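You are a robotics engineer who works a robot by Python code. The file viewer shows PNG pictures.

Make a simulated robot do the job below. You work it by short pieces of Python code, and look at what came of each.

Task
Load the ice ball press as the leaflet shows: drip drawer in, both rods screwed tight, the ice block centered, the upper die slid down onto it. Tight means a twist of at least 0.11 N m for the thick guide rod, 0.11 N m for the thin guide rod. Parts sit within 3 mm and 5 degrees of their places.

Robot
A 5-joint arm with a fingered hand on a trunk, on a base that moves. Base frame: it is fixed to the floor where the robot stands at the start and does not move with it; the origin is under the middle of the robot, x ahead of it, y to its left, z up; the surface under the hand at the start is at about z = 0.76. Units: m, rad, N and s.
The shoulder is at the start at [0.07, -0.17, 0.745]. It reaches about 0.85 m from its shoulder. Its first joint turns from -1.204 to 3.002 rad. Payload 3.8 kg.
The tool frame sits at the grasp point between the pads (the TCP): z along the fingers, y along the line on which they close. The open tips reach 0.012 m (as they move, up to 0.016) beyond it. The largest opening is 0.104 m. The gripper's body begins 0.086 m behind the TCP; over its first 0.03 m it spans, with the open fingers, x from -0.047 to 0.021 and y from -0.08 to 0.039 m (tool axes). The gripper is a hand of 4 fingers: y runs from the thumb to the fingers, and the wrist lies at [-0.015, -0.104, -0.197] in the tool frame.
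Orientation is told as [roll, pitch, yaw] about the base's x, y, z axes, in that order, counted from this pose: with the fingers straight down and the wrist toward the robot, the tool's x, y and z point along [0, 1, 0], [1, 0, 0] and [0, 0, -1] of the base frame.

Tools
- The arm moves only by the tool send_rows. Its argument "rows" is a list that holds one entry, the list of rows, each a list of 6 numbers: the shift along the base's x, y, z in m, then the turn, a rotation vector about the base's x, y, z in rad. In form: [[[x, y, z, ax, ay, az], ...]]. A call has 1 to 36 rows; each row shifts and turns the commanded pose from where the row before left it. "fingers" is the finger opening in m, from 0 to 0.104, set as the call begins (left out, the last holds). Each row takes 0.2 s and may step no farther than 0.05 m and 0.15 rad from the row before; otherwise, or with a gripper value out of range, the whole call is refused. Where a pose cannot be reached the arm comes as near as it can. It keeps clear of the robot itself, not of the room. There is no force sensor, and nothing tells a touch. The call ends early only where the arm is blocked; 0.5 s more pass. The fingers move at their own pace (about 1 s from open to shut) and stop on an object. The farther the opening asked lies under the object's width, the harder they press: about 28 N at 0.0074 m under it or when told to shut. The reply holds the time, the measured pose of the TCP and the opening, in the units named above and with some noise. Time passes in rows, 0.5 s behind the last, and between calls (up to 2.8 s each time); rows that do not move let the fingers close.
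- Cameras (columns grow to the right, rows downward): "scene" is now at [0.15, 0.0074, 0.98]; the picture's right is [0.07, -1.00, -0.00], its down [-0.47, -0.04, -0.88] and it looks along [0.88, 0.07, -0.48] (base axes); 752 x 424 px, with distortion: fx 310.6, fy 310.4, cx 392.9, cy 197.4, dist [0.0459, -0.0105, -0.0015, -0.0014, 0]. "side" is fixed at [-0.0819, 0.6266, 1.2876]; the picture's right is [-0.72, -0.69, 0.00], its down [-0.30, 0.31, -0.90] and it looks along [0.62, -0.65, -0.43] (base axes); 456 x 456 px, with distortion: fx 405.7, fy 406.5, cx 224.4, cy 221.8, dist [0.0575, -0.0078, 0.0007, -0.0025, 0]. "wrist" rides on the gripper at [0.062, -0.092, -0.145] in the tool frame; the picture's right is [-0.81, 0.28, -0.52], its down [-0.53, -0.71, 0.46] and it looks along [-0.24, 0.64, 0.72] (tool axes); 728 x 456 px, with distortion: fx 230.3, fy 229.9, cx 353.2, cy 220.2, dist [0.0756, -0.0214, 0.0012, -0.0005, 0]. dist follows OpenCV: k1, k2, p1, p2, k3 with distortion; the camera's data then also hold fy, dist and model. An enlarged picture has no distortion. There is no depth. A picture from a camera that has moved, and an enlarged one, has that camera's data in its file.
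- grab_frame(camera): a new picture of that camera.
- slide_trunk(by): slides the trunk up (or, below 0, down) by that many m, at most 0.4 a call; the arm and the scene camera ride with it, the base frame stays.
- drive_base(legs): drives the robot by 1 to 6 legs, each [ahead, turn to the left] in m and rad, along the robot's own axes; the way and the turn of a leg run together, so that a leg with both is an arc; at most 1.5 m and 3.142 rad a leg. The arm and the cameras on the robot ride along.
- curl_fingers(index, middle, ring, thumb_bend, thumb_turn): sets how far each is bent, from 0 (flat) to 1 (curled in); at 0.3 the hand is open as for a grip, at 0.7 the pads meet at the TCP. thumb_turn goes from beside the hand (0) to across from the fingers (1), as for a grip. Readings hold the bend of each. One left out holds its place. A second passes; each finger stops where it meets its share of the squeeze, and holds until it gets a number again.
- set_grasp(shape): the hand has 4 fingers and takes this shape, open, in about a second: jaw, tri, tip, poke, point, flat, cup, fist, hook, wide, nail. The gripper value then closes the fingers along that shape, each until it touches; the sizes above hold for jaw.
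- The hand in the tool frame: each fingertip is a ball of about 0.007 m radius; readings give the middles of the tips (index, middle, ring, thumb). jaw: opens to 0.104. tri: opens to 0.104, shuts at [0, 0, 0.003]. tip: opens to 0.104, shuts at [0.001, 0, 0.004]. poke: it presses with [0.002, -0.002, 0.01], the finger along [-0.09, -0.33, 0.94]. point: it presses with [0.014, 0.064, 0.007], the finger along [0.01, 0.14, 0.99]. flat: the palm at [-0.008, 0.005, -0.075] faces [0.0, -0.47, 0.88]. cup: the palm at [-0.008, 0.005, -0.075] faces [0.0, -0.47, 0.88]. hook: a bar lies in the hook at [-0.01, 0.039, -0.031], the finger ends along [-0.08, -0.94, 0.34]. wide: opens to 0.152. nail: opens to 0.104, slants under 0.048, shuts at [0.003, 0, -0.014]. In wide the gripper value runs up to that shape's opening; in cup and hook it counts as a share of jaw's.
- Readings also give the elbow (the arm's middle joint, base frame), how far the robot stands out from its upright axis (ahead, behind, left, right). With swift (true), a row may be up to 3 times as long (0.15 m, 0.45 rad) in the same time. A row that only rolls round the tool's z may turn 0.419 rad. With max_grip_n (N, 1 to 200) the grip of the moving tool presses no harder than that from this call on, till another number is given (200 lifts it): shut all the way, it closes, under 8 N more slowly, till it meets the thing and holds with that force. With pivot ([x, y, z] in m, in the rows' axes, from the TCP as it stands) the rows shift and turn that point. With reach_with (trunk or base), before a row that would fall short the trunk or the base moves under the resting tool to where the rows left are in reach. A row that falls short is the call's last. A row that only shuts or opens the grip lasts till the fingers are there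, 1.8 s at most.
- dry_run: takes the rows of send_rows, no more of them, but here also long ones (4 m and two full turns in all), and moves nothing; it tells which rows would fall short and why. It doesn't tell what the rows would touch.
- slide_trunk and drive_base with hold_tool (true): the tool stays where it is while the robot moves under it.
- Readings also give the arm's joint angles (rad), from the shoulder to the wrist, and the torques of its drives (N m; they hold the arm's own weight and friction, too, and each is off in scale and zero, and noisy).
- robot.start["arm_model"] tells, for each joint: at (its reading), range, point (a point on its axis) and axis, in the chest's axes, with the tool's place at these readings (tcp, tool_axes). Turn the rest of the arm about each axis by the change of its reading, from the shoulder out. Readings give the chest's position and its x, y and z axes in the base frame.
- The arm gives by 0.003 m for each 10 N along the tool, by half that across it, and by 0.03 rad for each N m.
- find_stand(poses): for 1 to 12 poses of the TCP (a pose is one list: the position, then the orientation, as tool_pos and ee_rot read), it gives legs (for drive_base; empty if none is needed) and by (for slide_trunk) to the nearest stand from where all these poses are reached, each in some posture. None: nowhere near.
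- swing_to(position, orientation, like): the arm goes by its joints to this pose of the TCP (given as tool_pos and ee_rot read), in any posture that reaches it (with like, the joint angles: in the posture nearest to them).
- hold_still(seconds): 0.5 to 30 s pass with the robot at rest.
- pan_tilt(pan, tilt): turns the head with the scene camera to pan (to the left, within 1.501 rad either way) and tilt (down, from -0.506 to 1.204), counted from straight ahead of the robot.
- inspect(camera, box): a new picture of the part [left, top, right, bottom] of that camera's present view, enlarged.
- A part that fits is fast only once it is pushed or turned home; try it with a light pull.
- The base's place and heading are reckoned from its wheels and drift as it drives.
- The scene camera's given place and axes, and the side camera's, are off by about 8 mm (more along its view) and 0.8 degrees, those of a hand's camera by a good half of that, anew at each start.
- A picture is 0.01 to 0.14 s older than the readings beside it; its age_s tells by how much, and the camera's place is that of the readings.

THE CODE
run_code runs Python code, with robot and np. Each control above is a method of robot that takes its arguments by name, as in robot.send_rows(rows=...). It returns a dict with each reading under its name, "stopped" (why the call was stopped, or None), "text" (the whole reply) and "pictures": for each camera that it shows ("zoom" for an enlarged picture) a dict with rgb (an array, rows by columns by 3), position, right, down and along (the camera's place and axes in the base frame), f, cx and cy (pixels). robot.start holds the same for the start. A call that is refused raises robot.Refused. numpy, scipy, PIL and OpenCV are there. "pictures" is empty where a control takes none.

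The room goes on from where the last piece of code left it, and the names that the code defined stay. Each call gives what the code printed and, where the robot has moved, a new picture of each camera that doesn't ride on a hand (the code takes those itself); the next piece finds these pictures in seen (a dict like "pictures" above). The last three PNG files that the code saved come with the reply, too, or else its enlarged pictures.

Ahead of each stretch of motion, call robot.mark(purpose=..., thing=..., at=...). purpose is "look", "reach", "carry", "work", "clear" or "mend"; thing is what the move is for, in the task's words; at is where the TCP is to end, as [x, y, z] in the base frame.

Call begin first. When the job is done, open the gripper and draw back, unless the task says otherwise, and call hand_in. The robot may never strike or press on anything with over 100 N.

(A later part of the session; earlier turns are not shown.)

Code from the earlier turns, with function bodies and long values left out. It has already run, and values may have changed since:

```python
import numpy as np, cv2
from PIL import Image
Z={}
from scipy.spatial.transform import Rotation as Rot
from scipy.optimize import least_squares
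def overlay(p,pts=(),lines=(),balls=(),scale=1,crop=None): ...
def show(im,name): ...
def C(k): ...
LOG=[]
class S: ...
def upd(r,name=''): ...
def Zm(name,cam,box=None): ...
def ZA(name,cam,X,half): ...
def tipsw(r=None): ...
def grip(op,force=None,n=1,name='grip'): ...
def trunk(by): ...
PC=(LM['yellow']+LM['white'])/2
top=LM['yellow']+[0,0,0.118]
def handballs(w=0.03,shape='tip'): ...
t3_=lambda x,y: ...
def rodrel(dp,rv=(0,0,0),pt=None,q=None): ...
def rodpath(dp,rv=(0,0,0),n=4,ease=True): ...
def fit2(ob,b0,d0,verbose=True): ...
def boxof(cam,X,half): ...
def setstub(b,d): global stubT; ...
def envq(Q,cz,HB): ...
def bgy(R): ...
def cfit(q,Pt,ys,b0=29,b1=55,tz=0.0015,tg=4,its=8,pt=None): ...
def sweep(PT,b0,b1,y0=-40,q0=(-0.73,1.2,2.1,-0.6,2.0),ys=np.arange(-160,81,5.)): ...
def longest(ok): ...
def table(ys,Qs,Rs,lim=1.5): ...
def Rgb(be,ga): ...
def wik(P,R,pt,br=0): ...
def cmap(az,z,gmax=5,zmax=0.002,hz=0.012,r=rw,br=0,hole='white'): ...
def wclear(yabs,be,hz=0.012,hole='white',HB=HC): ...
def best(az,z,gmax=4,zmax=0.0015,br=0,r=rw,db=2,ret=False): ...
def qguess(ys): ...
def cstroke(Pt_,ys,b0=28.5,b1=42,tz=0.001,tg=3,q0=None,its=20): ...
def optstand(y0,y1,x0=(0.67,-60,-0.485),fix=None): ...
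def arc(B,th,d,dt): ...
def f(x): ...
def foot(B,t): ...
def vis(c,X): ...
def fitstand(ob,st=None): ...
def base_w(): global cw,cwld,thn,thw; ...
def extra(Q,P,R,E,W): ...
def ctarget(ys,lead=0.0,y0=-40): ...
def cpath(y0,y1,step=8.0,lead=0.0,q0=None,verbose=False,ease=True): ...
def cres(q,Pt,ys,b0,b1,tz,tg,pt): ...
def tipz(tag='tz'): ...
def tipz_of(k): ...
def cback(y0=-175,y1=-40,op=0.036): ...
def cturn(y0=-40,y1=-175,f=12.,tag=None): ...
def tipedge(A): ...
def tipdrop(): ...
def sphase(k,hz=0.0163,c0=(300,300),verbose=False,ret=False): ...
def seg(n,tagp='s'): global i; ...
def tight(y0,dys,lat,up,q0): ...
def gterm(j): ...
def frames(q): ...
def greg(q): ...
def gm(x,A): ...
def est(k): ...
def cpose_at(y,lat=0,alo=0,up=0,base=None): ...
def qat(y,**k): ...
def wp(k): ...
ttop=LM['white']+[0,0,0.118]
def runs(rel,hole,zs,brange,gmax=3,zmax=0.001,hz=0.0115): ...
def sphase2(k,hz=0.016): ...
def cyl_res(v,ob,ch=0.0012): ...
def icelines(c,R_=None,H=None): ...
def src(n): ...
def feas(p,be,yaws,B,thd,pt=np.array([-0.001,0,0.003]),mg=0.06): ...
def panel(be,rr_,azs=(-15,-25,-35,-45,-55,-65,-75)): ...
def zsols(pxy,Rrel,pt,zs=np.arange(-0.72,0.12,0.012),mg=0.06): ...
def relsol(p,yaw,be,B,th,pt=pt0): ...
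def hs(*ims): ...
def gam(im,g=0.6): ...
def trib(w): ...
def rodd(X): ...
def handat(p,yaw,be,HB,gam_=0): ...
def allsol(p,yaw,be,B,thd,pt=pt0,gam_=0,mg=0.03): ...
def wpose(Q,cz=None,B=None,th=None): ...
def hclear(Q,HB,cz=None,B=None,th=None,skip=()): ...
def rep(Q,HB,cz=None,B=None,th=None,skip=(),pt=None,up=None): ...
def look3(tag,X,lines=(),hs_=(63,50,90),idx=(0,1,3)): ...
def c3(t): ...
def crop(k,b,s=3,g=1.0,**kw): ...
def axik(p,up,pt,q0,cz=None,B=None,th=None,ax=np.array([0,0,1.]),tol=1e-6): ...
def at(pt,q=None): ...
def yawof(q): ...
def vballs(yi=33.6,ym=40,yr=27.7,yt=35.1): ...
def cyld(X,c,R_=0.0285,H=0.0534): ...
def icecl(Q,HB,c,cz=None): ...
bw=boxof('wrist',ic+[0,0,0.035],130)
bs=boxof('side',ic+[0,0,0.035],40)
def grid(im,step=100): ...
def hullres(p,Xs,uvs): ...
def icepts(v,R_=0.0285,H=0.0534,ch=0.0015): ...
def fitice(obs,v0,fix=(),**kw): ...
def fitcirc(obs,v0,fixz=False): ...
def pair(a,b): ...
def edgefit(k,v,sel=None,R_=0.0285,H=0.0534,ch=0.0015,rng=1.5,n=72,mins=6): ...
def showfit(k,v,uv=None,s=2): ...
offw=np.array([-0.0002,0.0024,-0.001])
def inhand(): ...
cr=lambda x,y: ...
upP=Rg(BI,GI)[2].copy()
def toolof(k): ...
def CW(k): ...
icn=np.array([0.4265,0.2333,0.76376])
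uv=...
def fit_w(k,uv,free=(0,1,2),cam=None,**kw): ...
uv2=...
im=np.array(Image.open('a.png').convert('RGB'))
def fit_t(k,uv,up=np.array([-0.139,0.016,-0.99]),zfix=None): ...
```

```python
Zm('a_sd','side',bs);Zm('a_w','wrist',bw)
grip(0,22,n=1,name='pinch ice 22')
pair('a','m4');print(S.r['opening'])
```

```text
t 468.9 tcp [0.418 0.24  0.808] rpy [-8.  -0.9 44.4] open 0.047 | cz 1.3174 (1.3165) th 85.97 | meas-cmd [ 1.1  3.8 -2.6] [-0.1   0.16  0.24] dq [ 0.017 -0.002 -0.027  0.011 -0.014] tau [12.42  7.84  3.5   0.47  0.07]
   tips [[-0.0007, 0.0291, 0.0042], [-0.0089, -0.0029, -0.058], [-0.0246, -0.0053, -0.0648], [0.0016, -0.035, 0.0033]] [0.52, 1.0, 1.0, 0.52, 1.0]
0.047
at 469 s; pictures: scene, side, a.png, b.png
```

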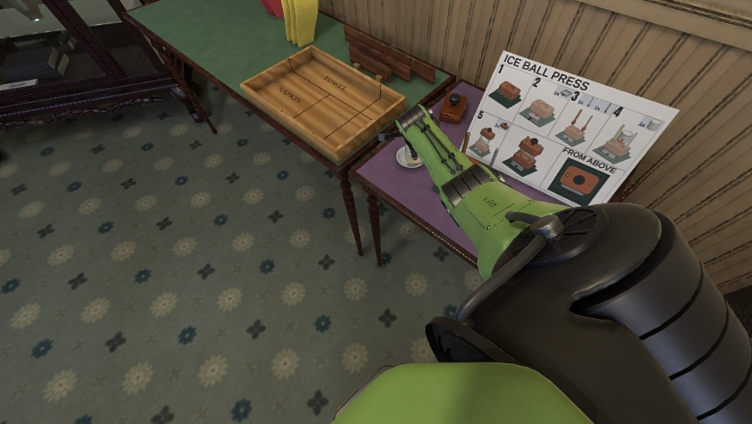

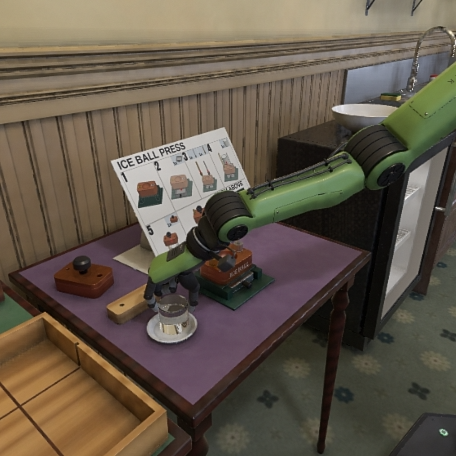

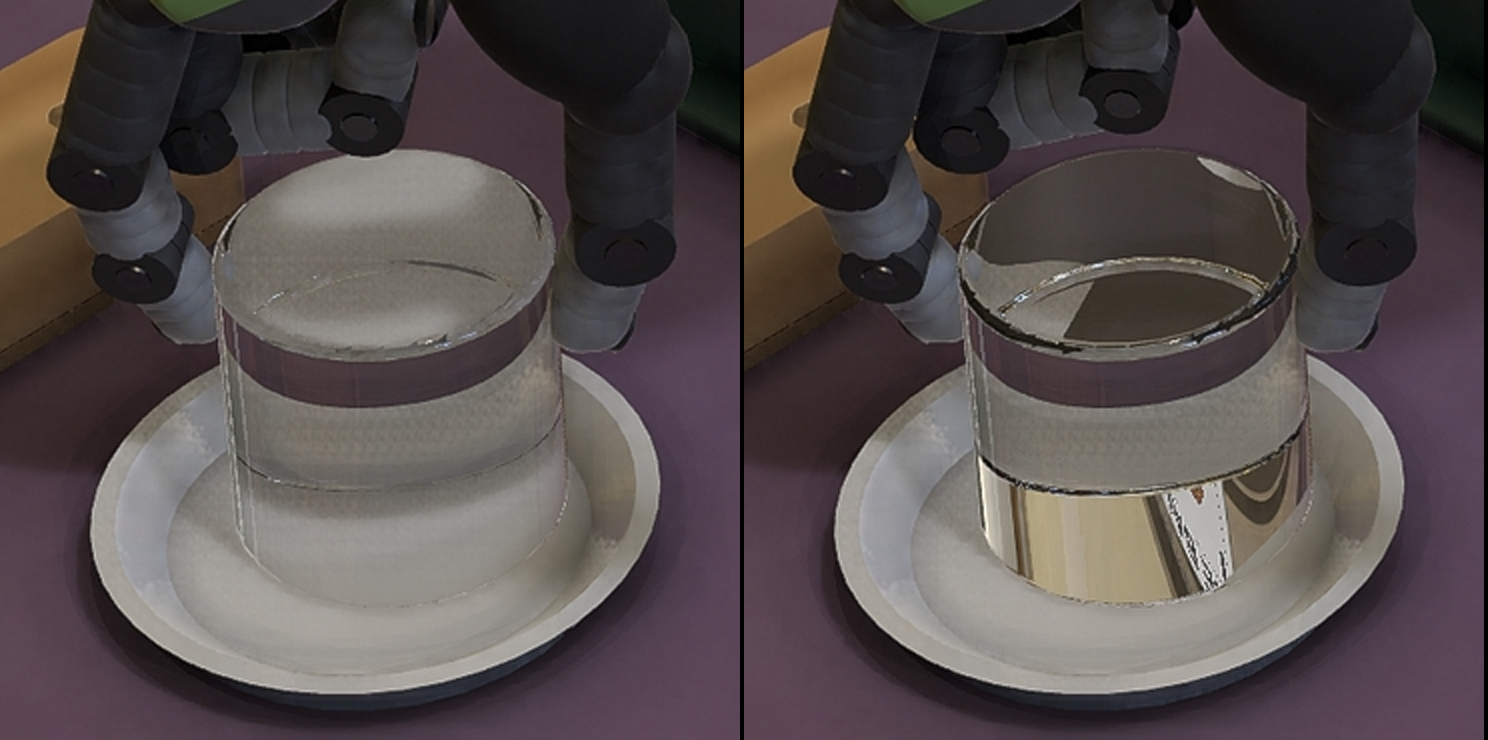

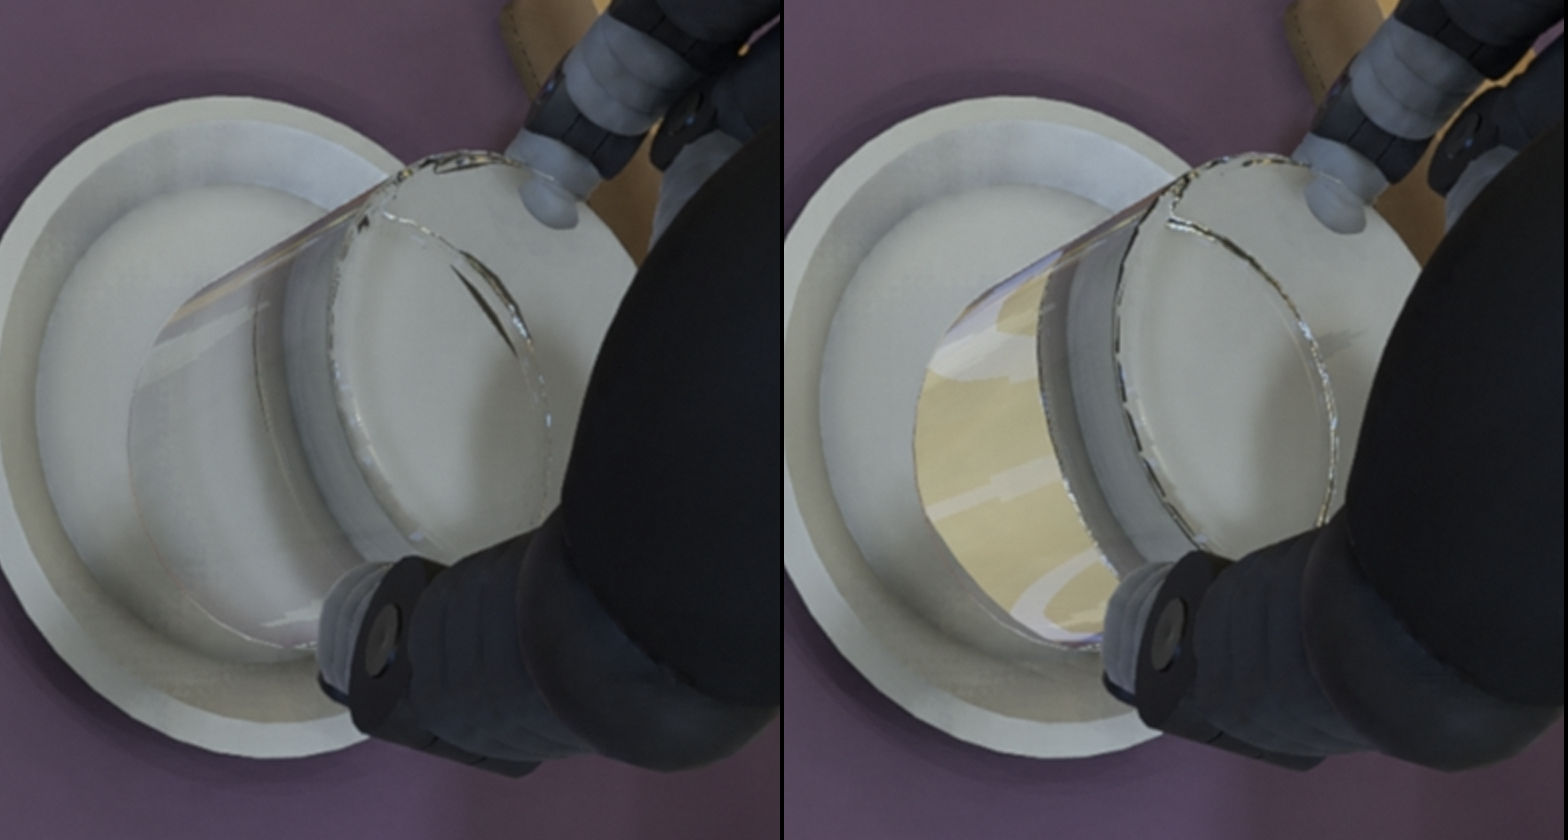

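```python
Zm('a_sd','side',bs);Zm('a_w','wrist',bw)
tp=np.array(S.r['tool_pos'])
robot.mark(purpose='carry',thing='ice block',at=[float(tp[0]),float(tp[1]),float(tp[2]+0.138)])
trunk(0.006)
pair('a','m5');print(S.r['opening'],S.r['fingertips'])
```

```text
t 469.7 tcp [0.417 0.239 0.814] rpy [-8.  -0.9 44.4] open 0.0467 | cz 1.3234 (1.3225) th 85.97 | meas-cmd [ 0.1  2.8 -1.8] [-0.14  0.12  0.23] dq [ 0.014 -0.002 -0.018  0.006 -0.011] tau [12.05  8.97  4.46  0.48  0.12]
0.0467 [[-0.0007, 0.0291, 0.0042], [-0.0086, -0.0022, -0.0588], [-0.0243, -0.0042, -0.0651], [0.0016, -0.035, 0.0033]]
at 470 s; pictures: scene, side, a.png, b.png
```

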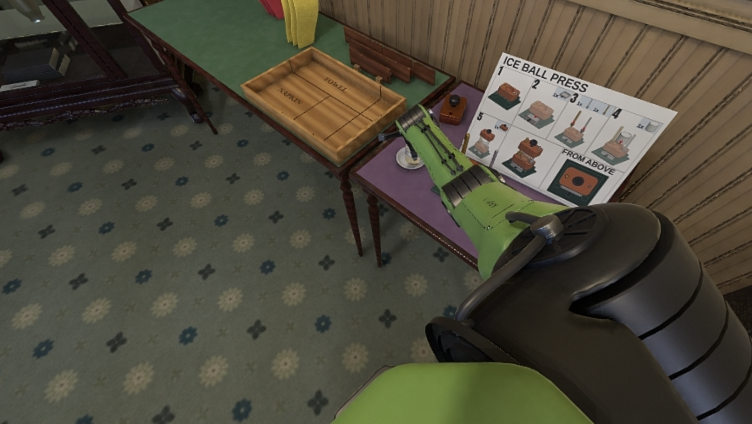

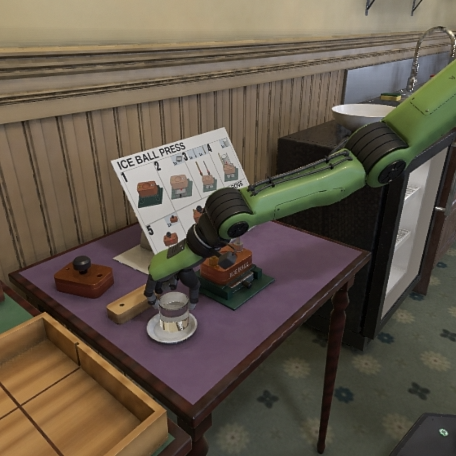

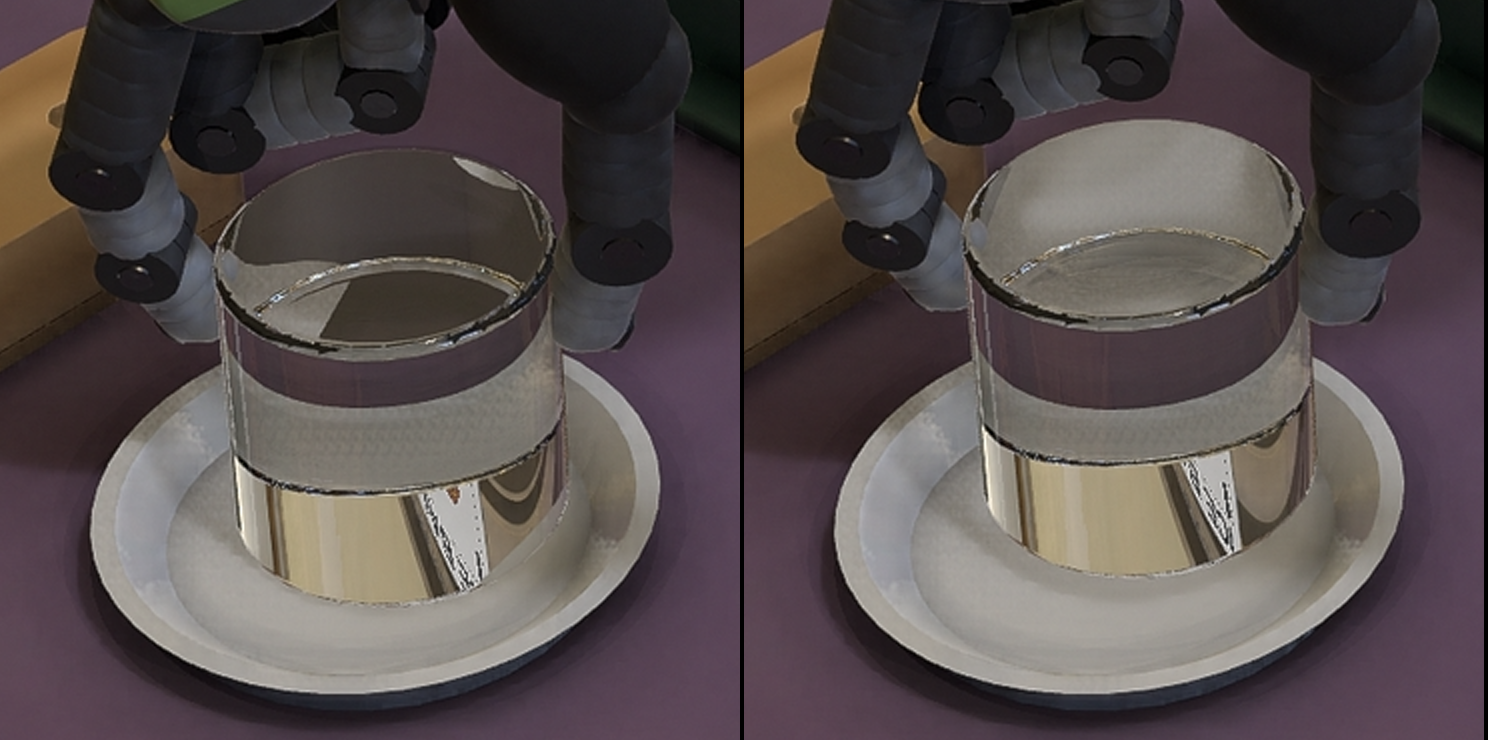

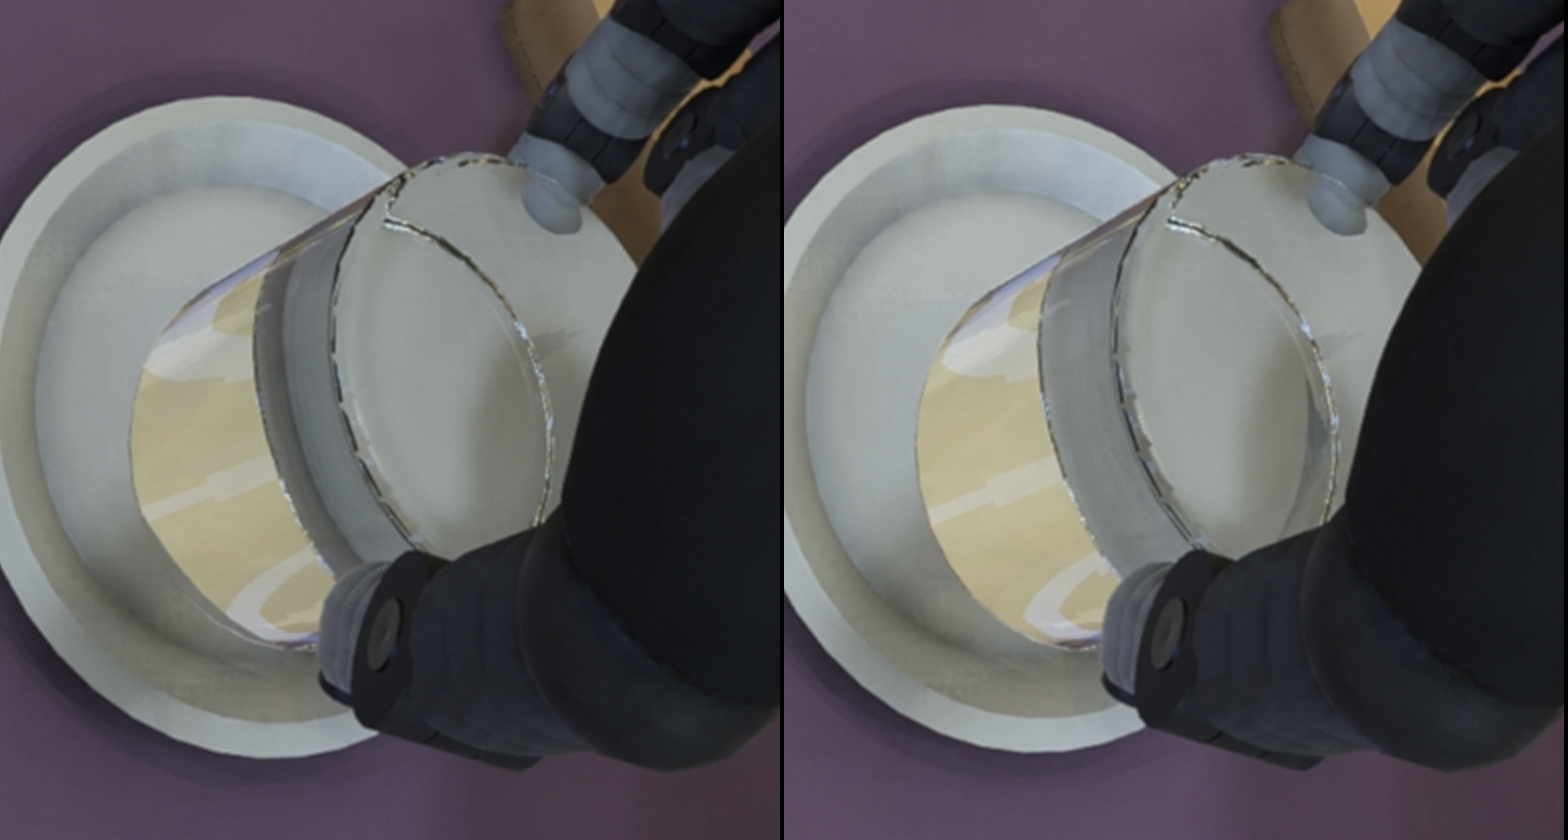

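```python
Zm('a_sd','side',bs);Zm('a_w','wrist',bw)
upd(robot.hold_still(seconds=3),'creep check')
pair('a','m6');print(S.r['opening'],S.r['fingertips'])
def flow(a,b,box):
    A_=cv2.cvtColor(Z[a]['rgb'],cv2.COLOR_RGB2GRAY).astype(np.float32)[box[1]:box[3],box[0]:box[2]];B_=cv2.cvtColor(Z[b]['rgb'],cv2.COLOR_RGB2GRAY).astype(np.float32)[box[1]:box[3],box[0]:box[2]]
    w=np.eye(2,3,dtype=np.float32);cc,w=cv2.findTransformECC(A_,B_,w,cv2.MOTION_TRANSLATION,(3,200,1e-7),None,3);return np.round(w[:,2],2),round(cc,3)
print('side ice bottom',flow('a_sd','m6_sd',(160,280,320,360)),'side ice top',flow('a_sd','m6_sd',(160,170,300,235)),'thumb',flow('a_sd','m6_sd',(325,140,390,230)))
print('wrist top edge',flow('a_w','m6_w',(280,110,420,280)),'bottom',flow('a_w','m6_w',(190,160,270,330)))
```

```text
0.0455 [[0.0, 0.0298, 0.0038], [-0.0086, -0.0022, -0.0588], [-0.0243, -0.0042, -0.0651], [-0.0009, -0.0348, 0.003]]
side ice bottom (array([-2.72, -0.52], dtype=float32), 0.929) side ice top (array([-2.92, -1.16], dtype=float32), 0.964) thumb (array([-2.54, -3.76], dtype=float32), 0.991)
wrist top edge (array([-0.04,  0.02], dtype=float32), 0.948) bottom (array([-0.71,  0.28], dtype=float32), 0.978)
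at 473 s; pictures: scene, side, a.png, b.png
```

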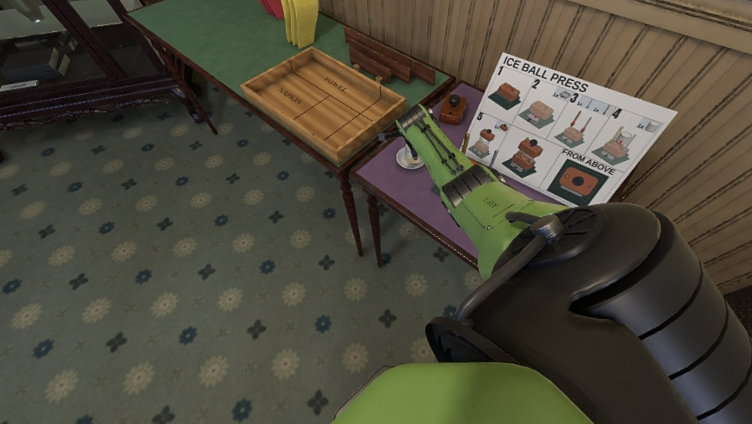

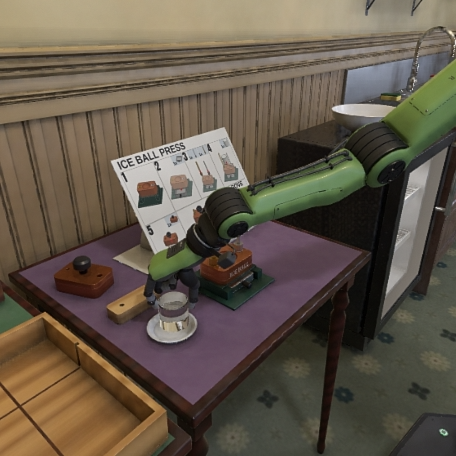

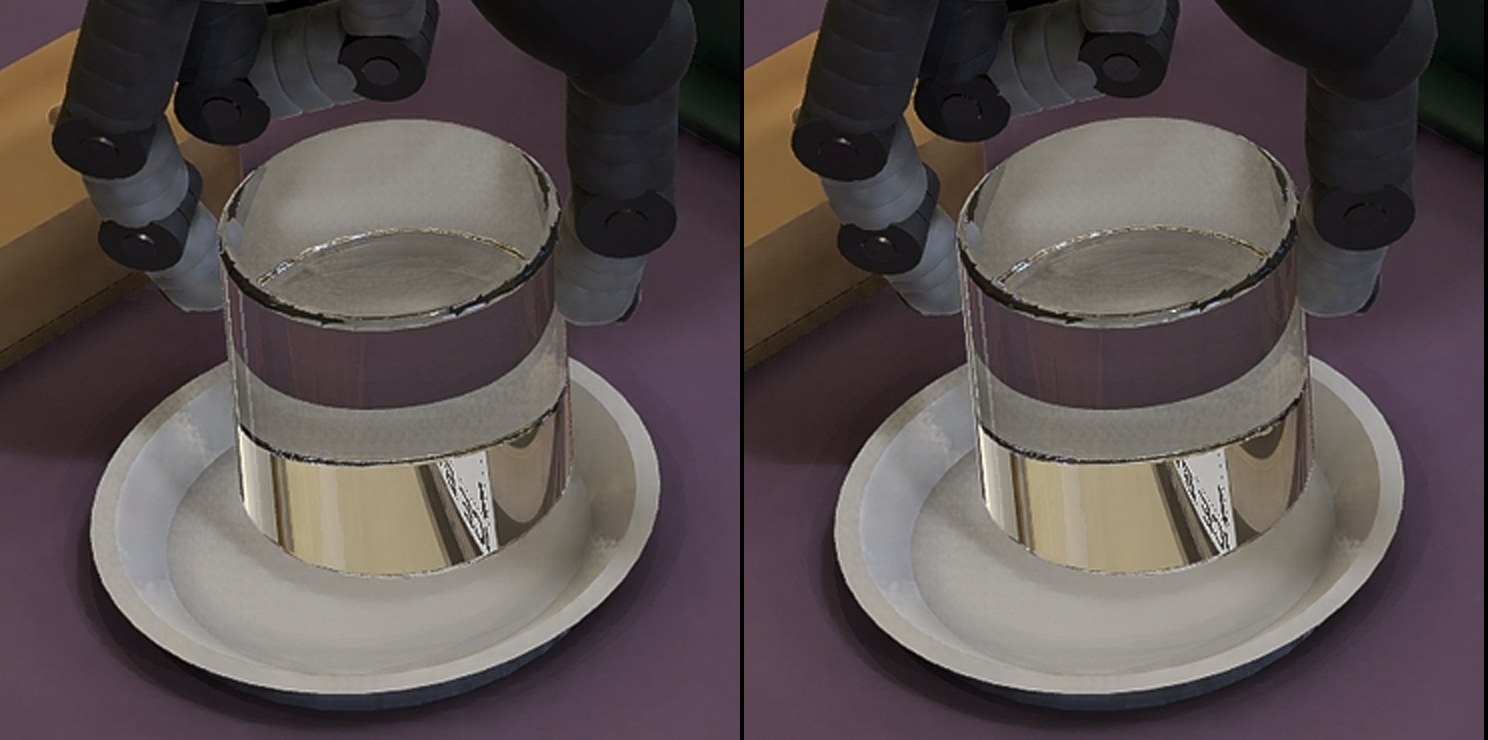

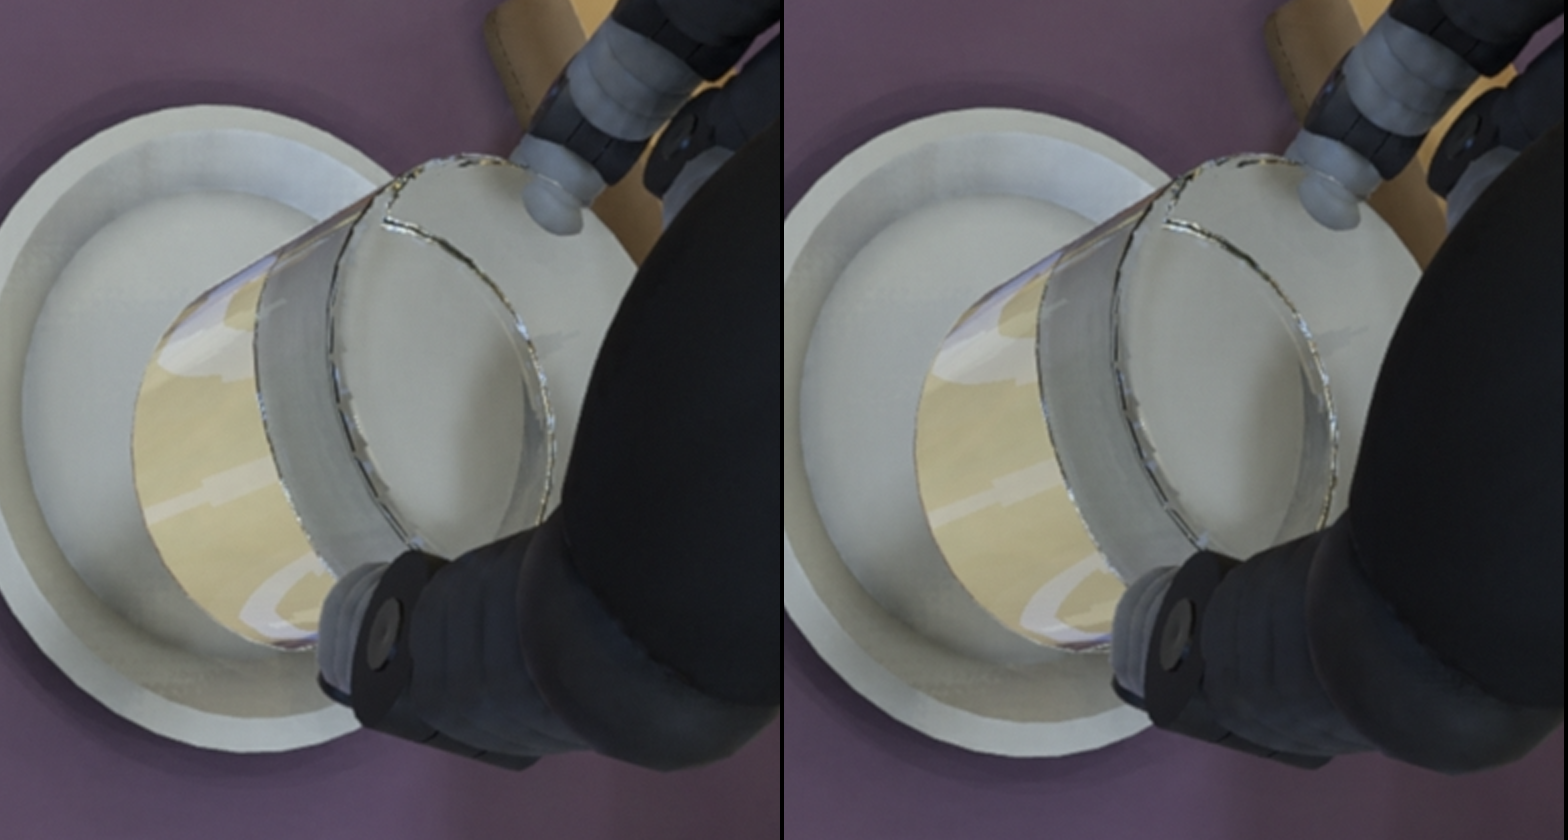

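```python
show(hs(crop('a_w',(280,80,460,240),5),crop('m6_w',(280,80,460,240),5)),'a.png')
show(hs(crop('a_w',(185,190,365,410),4),crop('m6_w',(185,190,365,410),4)),'b.png')
for n,l in LOG[-6:]: print(n,l['clock'],l['opening'],l['bend'],l['fingertips'][0],l['fingertips'][3])
```

```text
down to ice 466.3 0.068 [0.44, 0.93, 0.95, 0.43, 1.0] [-0.0001, 0.0405, 0.0043] [0.0001, -0.041, 0.0028]
centre pinch 466.7 0.068 [0.44, 0.93, 0.95, 0.43, 1.0] [-0.0001, 0.0405, 0.0043] [0.0001, -0.041, 0.0028]
pinch ice 468.2 0.0499 [0.52, 0.97, 0.98, 0.5, 1.0] [-0.0002, 0.0307, 0.0038] [0.0016, -0.035, 0.0033]
pinch ice 22 468.9 0.047 [0.52, 1.0, 1.0, 0.52, 1.0] [-0.0007, 0.0291, 0.0042] [0.0016, -0.035, 0.0033]
trunk 469.7 0.0467 [0.52, 1.0, 1.0, 0.52, 1.0] [-0.0007, 0.0291, 0.0042] [0.0016, -0.035, 0.0033]
creep check 472.7 0.0455 [0.52, 1.0, 1.0, 0.54, 1.0] [0.0, 0.0298, 0.0038] [-0.0009, -0.0348, 0.003]
at 473 s; pictures: a.png, b.png
```

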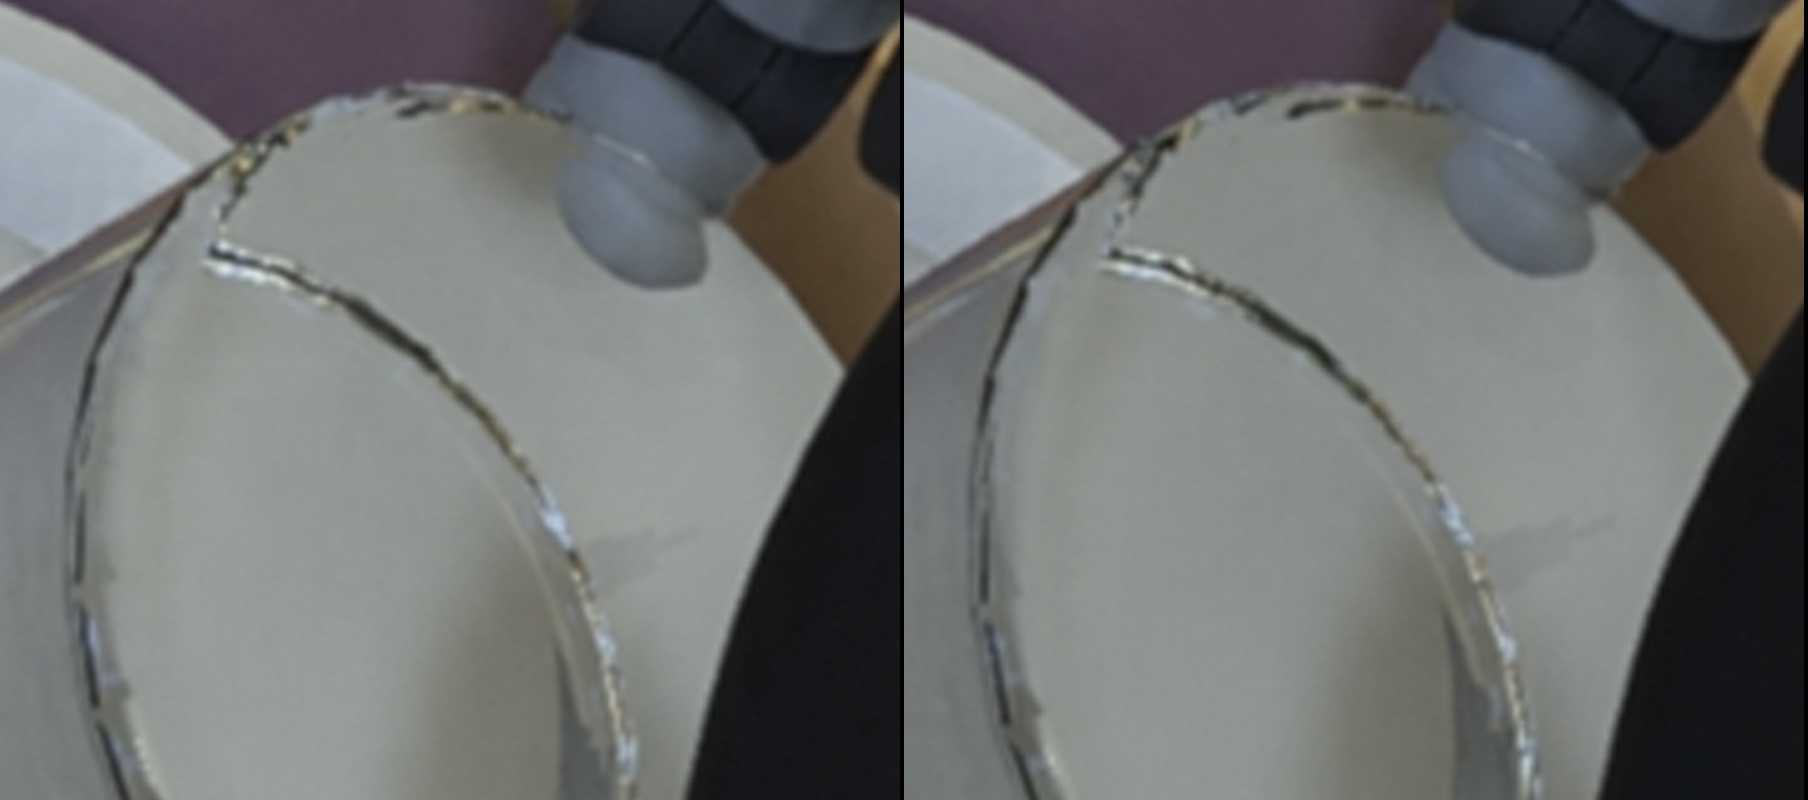

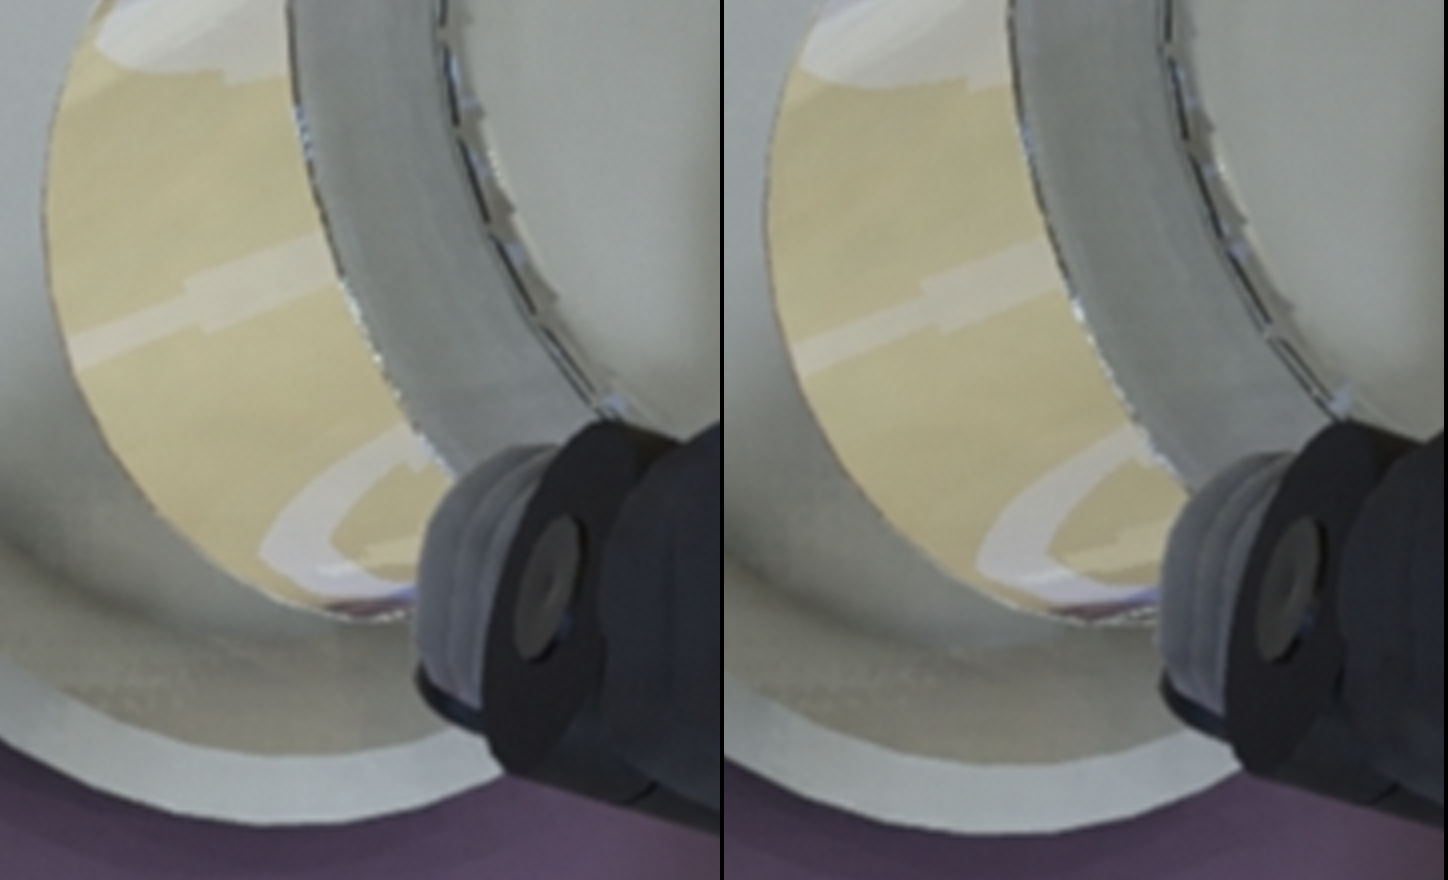

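```python
upd(robot.hold_still(seconds=2),'creep check 2')
pair('m6','m7');print(S.r['opening'],S.r['fingertips'],S.r['bend'])
print('wrist top edge',flow('m6_w','m7_w',(280,110,420,280)),'bottom',flow('m6_w','m7_w',(190,160,270,330)),'thumb',flow('m6_w','m7_w',(285,295,350,400)),'index',flow('m6_w','m7_w',(385,30,470,110)))
print('before: thumb',flow('a_w','m6_w',(285,295,350,400)),'index',flow('a_w','m6_w',(385,30,470,110)))
```

```text
0.0456 [[0.0, 0.0298, 0.0038], [-0.0086, -0.0022, -0.0588], [-0.0243, -0.0042, -0.0651], [0.0, -0.0351, 0.0027]] [0.52, 1.0, 1.0, 0.55, 1.0]
wrist top edge (array([-1.23, -1.92], dtype=float32), 0.968) bottom (array([-2.2 , -2.74], dtype=float32), 0.973) thumb (array([-3.43, -1.62], dtype=float32), 0.938) index (array([ 0.16, -0.26], dtype=float32), 0.995)
before: thumb (array([4.2 , 0.45], dtype=float32), 0.983) index (array([-2.34, -1.58], dtype=float32), 0.865)
at 475 s; pictures: scene, side, a.png, b.png
```

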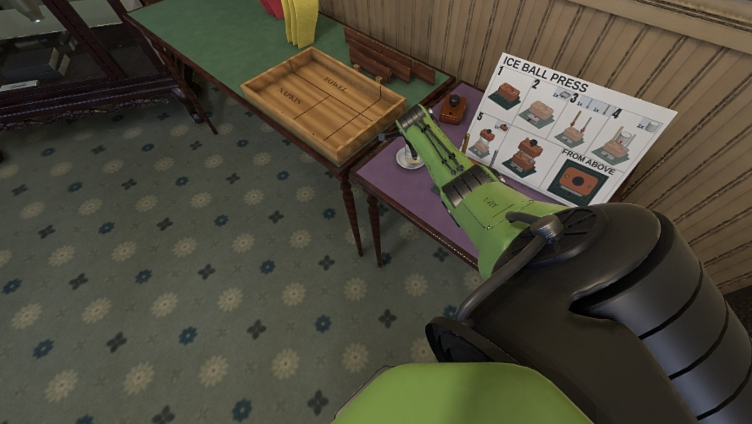

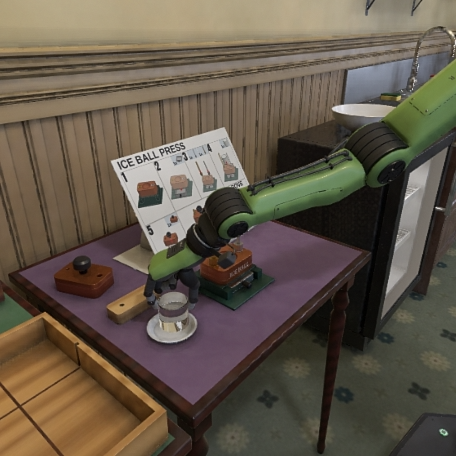

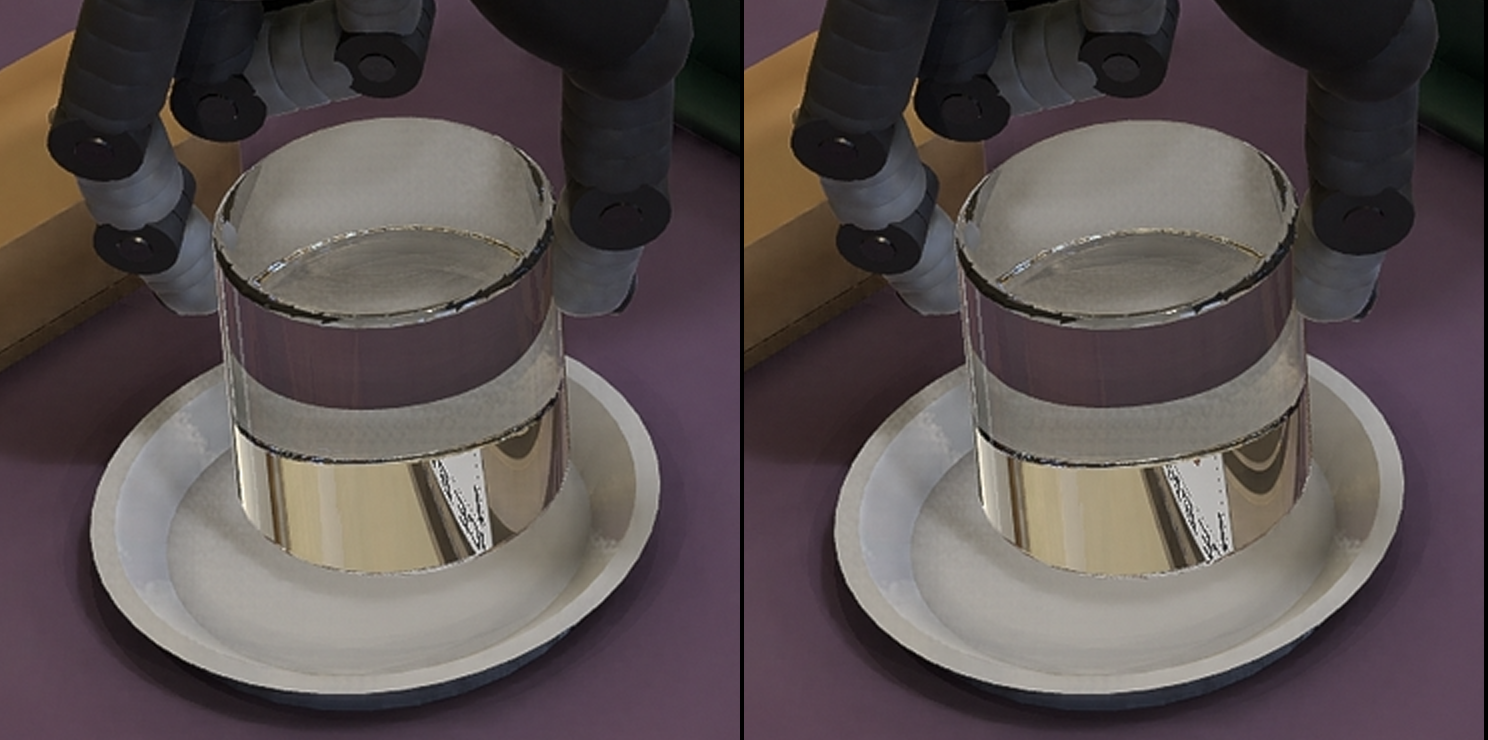

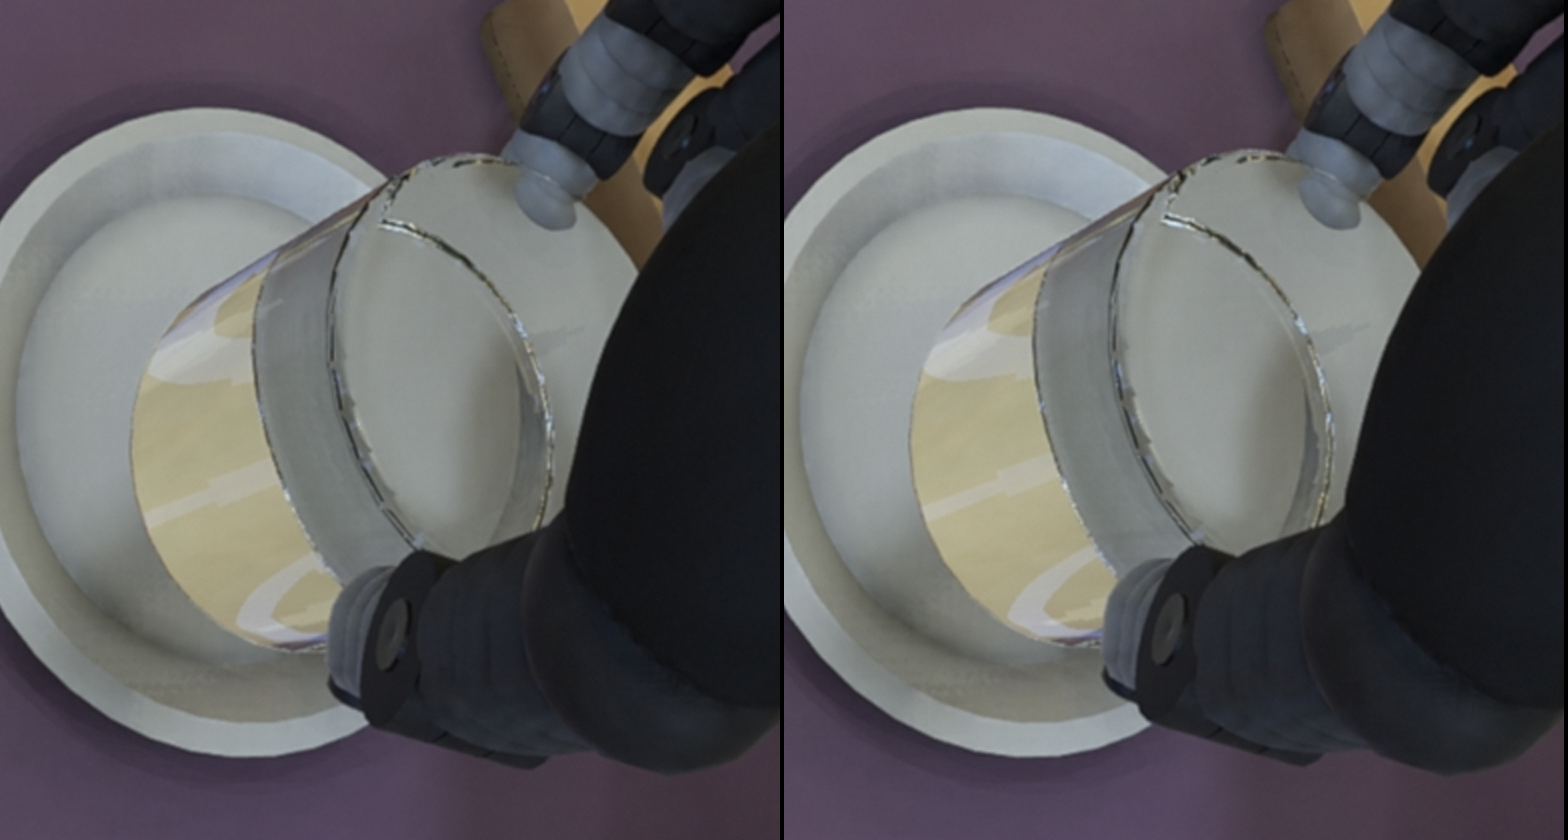

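```python
uv3=np.array([(1170,178),(1100,218),(1030,260),(975,295),(945,330),(920,375),(910,440),(918,505),(945,570),(985,620),(1040,644),(1220,154),(1260,151),(1290,158),(1385,215),(1415,258)],float)
uv3=(uv3-[784,0])/2+[130,20]
xi=fit_t('m7_w',uv3);xi=fit_t('m7_w',uv3,zfix=0.0035)
im=cv2.resize(Z['m7_w']['rgb'],None,fx=2,fy=2,interpolation=cv2.INTER_CUBIC).copy()
for u in uv3*2: cv2.circle(im,(int(u[0]),int(u[1])),2,(255,0,0),-1)
Image.fromarray(im).save('a.png')
ptI=np.array([xi[0]*1e-3,xi[1]*1e-3,0.0035])
print(at(ptI)+offw)
HBi=handballs(0.051);HBi[:8,1]-=0.0025
def iceclr(Q,cz):
    Pw,Rw,_,_=wpose(Q,cz);c=Pw+Rw@ptI+offw
    out=[]
    for t,r in((top,0.006),(ttop,0.004)):
        out.append(np.linalg.norm(c[:,:2]-t[:2],axis=1)-0.0285-r)
    return np.array(out).T
for cz in(1.44,1.46,1.475):
    print('cz',cz)
    q=axik(at(ptI)+[0,0,cz-S.cz],upP,ptI,S.q,cz=cz);Qs=[q]
    z0=at(ptI)[2]+cz-S.cz
    W=np.array([[0.427,0.232,z0],[0.405,0.17,z0],[0.395,0.11,z0],[0.405,0.06,z0-0.005],[0.43,0.045,0.935],[PC[0],PC[1],0.925],[PC[0],PC[1],0.91],[PC[0],PC[1],0.895],[PC[0],PC[1],0.88],[PC[0],PC[1],0.868]])
    try:
        for a,b in zip(W[:-1],W[1:]):
            for s in np.linspace(0,1,8)[1:]: q=axik(a+(b-a)*s-offw,upP,ptI,q,cz=cz)
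            Qs.append(q)
    except AssertionError as e: print('fail',b)
    Qs=np.array(Qs);rep(Qs,HBi,cz,skip=('ice',),pt=ptI,up=upP)
```

```text
m7_w axis pt in tool [ 0.26 -2.76  1.7 ] rms 0.21
m7_w axis pt in tool [ 0.02 -1.85] rms 0.30
[0.427 0.232 0.811]
cz 1.44
0 [0.427 0.23  0.928] b -8.0 g -1.1 yaw 43.0 [ 0.52  0.52  0.81 -0.86  0.53] rods 117 tilt 0.0
1 [0.405 0.168 0.929] b -8.0 g -1.1 yaw 36.5 [ 0.25  0.57  1.21 -1.09  0.76] rods 68 tilt 0.0
2 [0.395 0.108 0.929] b -8.0 g -1.1 yaw 28.4 [ 0.06  0.63  1.43 -1.23  0.99] rods 36 tilt 0.0
3 [0.405 0.058 0.924] b -8.0 g -1.1 yaw 14.4 [-0.03  0.67  1.48 -1.36  1.24] rods 10 tilt 0.0
4 [0.43  0.043 0.936] b -8.0 g -1.1 yaw -9.9 [ 0.11  0.67  1.34 -1.58  1.48] rods 21 tilt 0.0
5 [0.461 0.044 0.926] b -8.0 g -1.1 yaw -11.1 [ 0.18  0.69  1.17 -1.48  1.45] rods 26 tilt 0.0
6 [0.461 0.044 0.911] b -8.0 g -1.1 yaw -3.0 [ 0.13  0.68  1.18 -1.37  1.38] rods 13 tilt 0.0
7 [0.461 0.044 0.896] b -8.0 g -1.1 yaw 4.4 [ 0.09  0.68  1.18 -1.25  1.3 ] rods 7 tilt 0.0
8 [0.461 0.044 0.881] b -8.0 g -1.1 yaw 11.0 [ 0.06  0.67  1.15 -1.13  1.23] rods 7 tilt 0.0
9 [0.461 0.044 0.869] b -8.0 g -1.1 yaw 15.7 [ 0.05  0.67  1.12 -1.04  1.17] rods 7 tilt 0.0
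cz 1.46
0 [0.427 0.23  0.948] b -8.0 g -1.1 yaw 43.0 [ 0.52  0.52  0.81 -0.86  0.53] rods 118 tilt 0.0
1 [0.405 0.168 0.949] b -8.0 g -1.1 yaw 36.5 [ 0.25  0.57  1.21 -1.09  0.76] rods 79 tilt 0.0
2 [0.395 0.108 0.949] b -8.0 g -1.1 yaw 28.4 [ 0.06  0.63  1.43 -1.23  0.99] rods 37 tilt 0.0
3 [0.405 0.058 0.944] b -8.0 g -1.1 yaw 14.4 [-0.03  0.67  1.48 -1.36  1.24] rods 17 tilt 0.0
4 [0.43  0.043 0.936] b -8.0 g -1.1 yaw 2.4 [ 0.03  0.68  1.36 -1.41  1.36] rods 28 tilt 0.0
5 [0.461 0.044 0.926] b -8.0 g -1.1 yaw -0.4 [ 0.11  0.68  1.18 -1.33  1.35] rods 25 tilt 0.0
6 [0.461 0.044 0.911] b -8.0 g -1.1 yaw 6.7 [ 0.08  0.68  1.17 -1.21  1.28] rods 13 tilt 0.0
7 [0.461 0.044 0.896] b -8.0 g -1.1 yaw 13.0 [ 0.05  0.67  1.14 -1.09  1.2 ] rods 7 tilt 0.0
8 [0.461 0.044 0.881] b -8.0 g -1.1 yaw 18.6 [ 0.04  0.66  1.1  -0.98  1.13] rods 8 tilt 0.0
9 [0.461 0.044 0.869] b -8.0 g -1.1 yaw 22.6 [ 0.04  0.65  1.05 -0.89  1.08] rods 8 tilt 0.0
cz 1.475
0 [0.427 0.23  0.963] b -8.0 g -1.1 yaw 43.0 [ 0.52  0.52  0.81 -0.86  0.53] rods 119 tilt 0.0
1 [0.405 0.168 0.964] b -8.0 g -1.1 yaw 36.5 [ 0.25  0.57  1.21 -1.09  0.76] rods 88 tilt 0.0
2 [0.395 0.108 0.964] b -8.0 g -1.1 yaw 28.4 [ 0.06  0.63  1.43 -1.23  0.99] rods 41 tilt 0.0
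3 [0.405 0.058 0.959] b -8.0 g -1.1 yaw 14.4 [-0.03  0.67  1.48 -1.36  1.24] rods 24 tilt 0.0
4 [0.43  0.043 0.936] b -8.0 g -1.1 yaw 10.1 [-0.01  0.68  1.35 -1.28  1.28] rods 25 tilt 0.0
5 [0.461 0.044 0.926] b -8.0 g -1.1 yaw 6.7 [ 0.08  0.68  1.17 -1.21  1.28] rods 25 tilt 0.0
6 [0.461 0.044 0.911] b -8.0 g -1.1 yaw 13.0 [ 0.05  0.67  1.14 -1.09  1.2 ] rods 13 tilt 0.0
7 [0.461 0.044 0.896] b -8.0 g -1.1 yaw 18.6 [ 0.04  0.66  1.1  -0.98  1.13] rods 8 tilt 0.0
8 [0.461 0.044 0.881] b -8.0 g -1.1 yaw 23.5 [ 0.04  0.65  1.04 -0.87  1.07] rods 9 tilt 0.0
9 [0.461 0.044 0.869] b -8.0 g -1.1 yaw 26.8 [ 0.05  0.63  0.98 -0.79  1.01] rods 9 tilt 0.0
at 475 s; pictures: a.png
```

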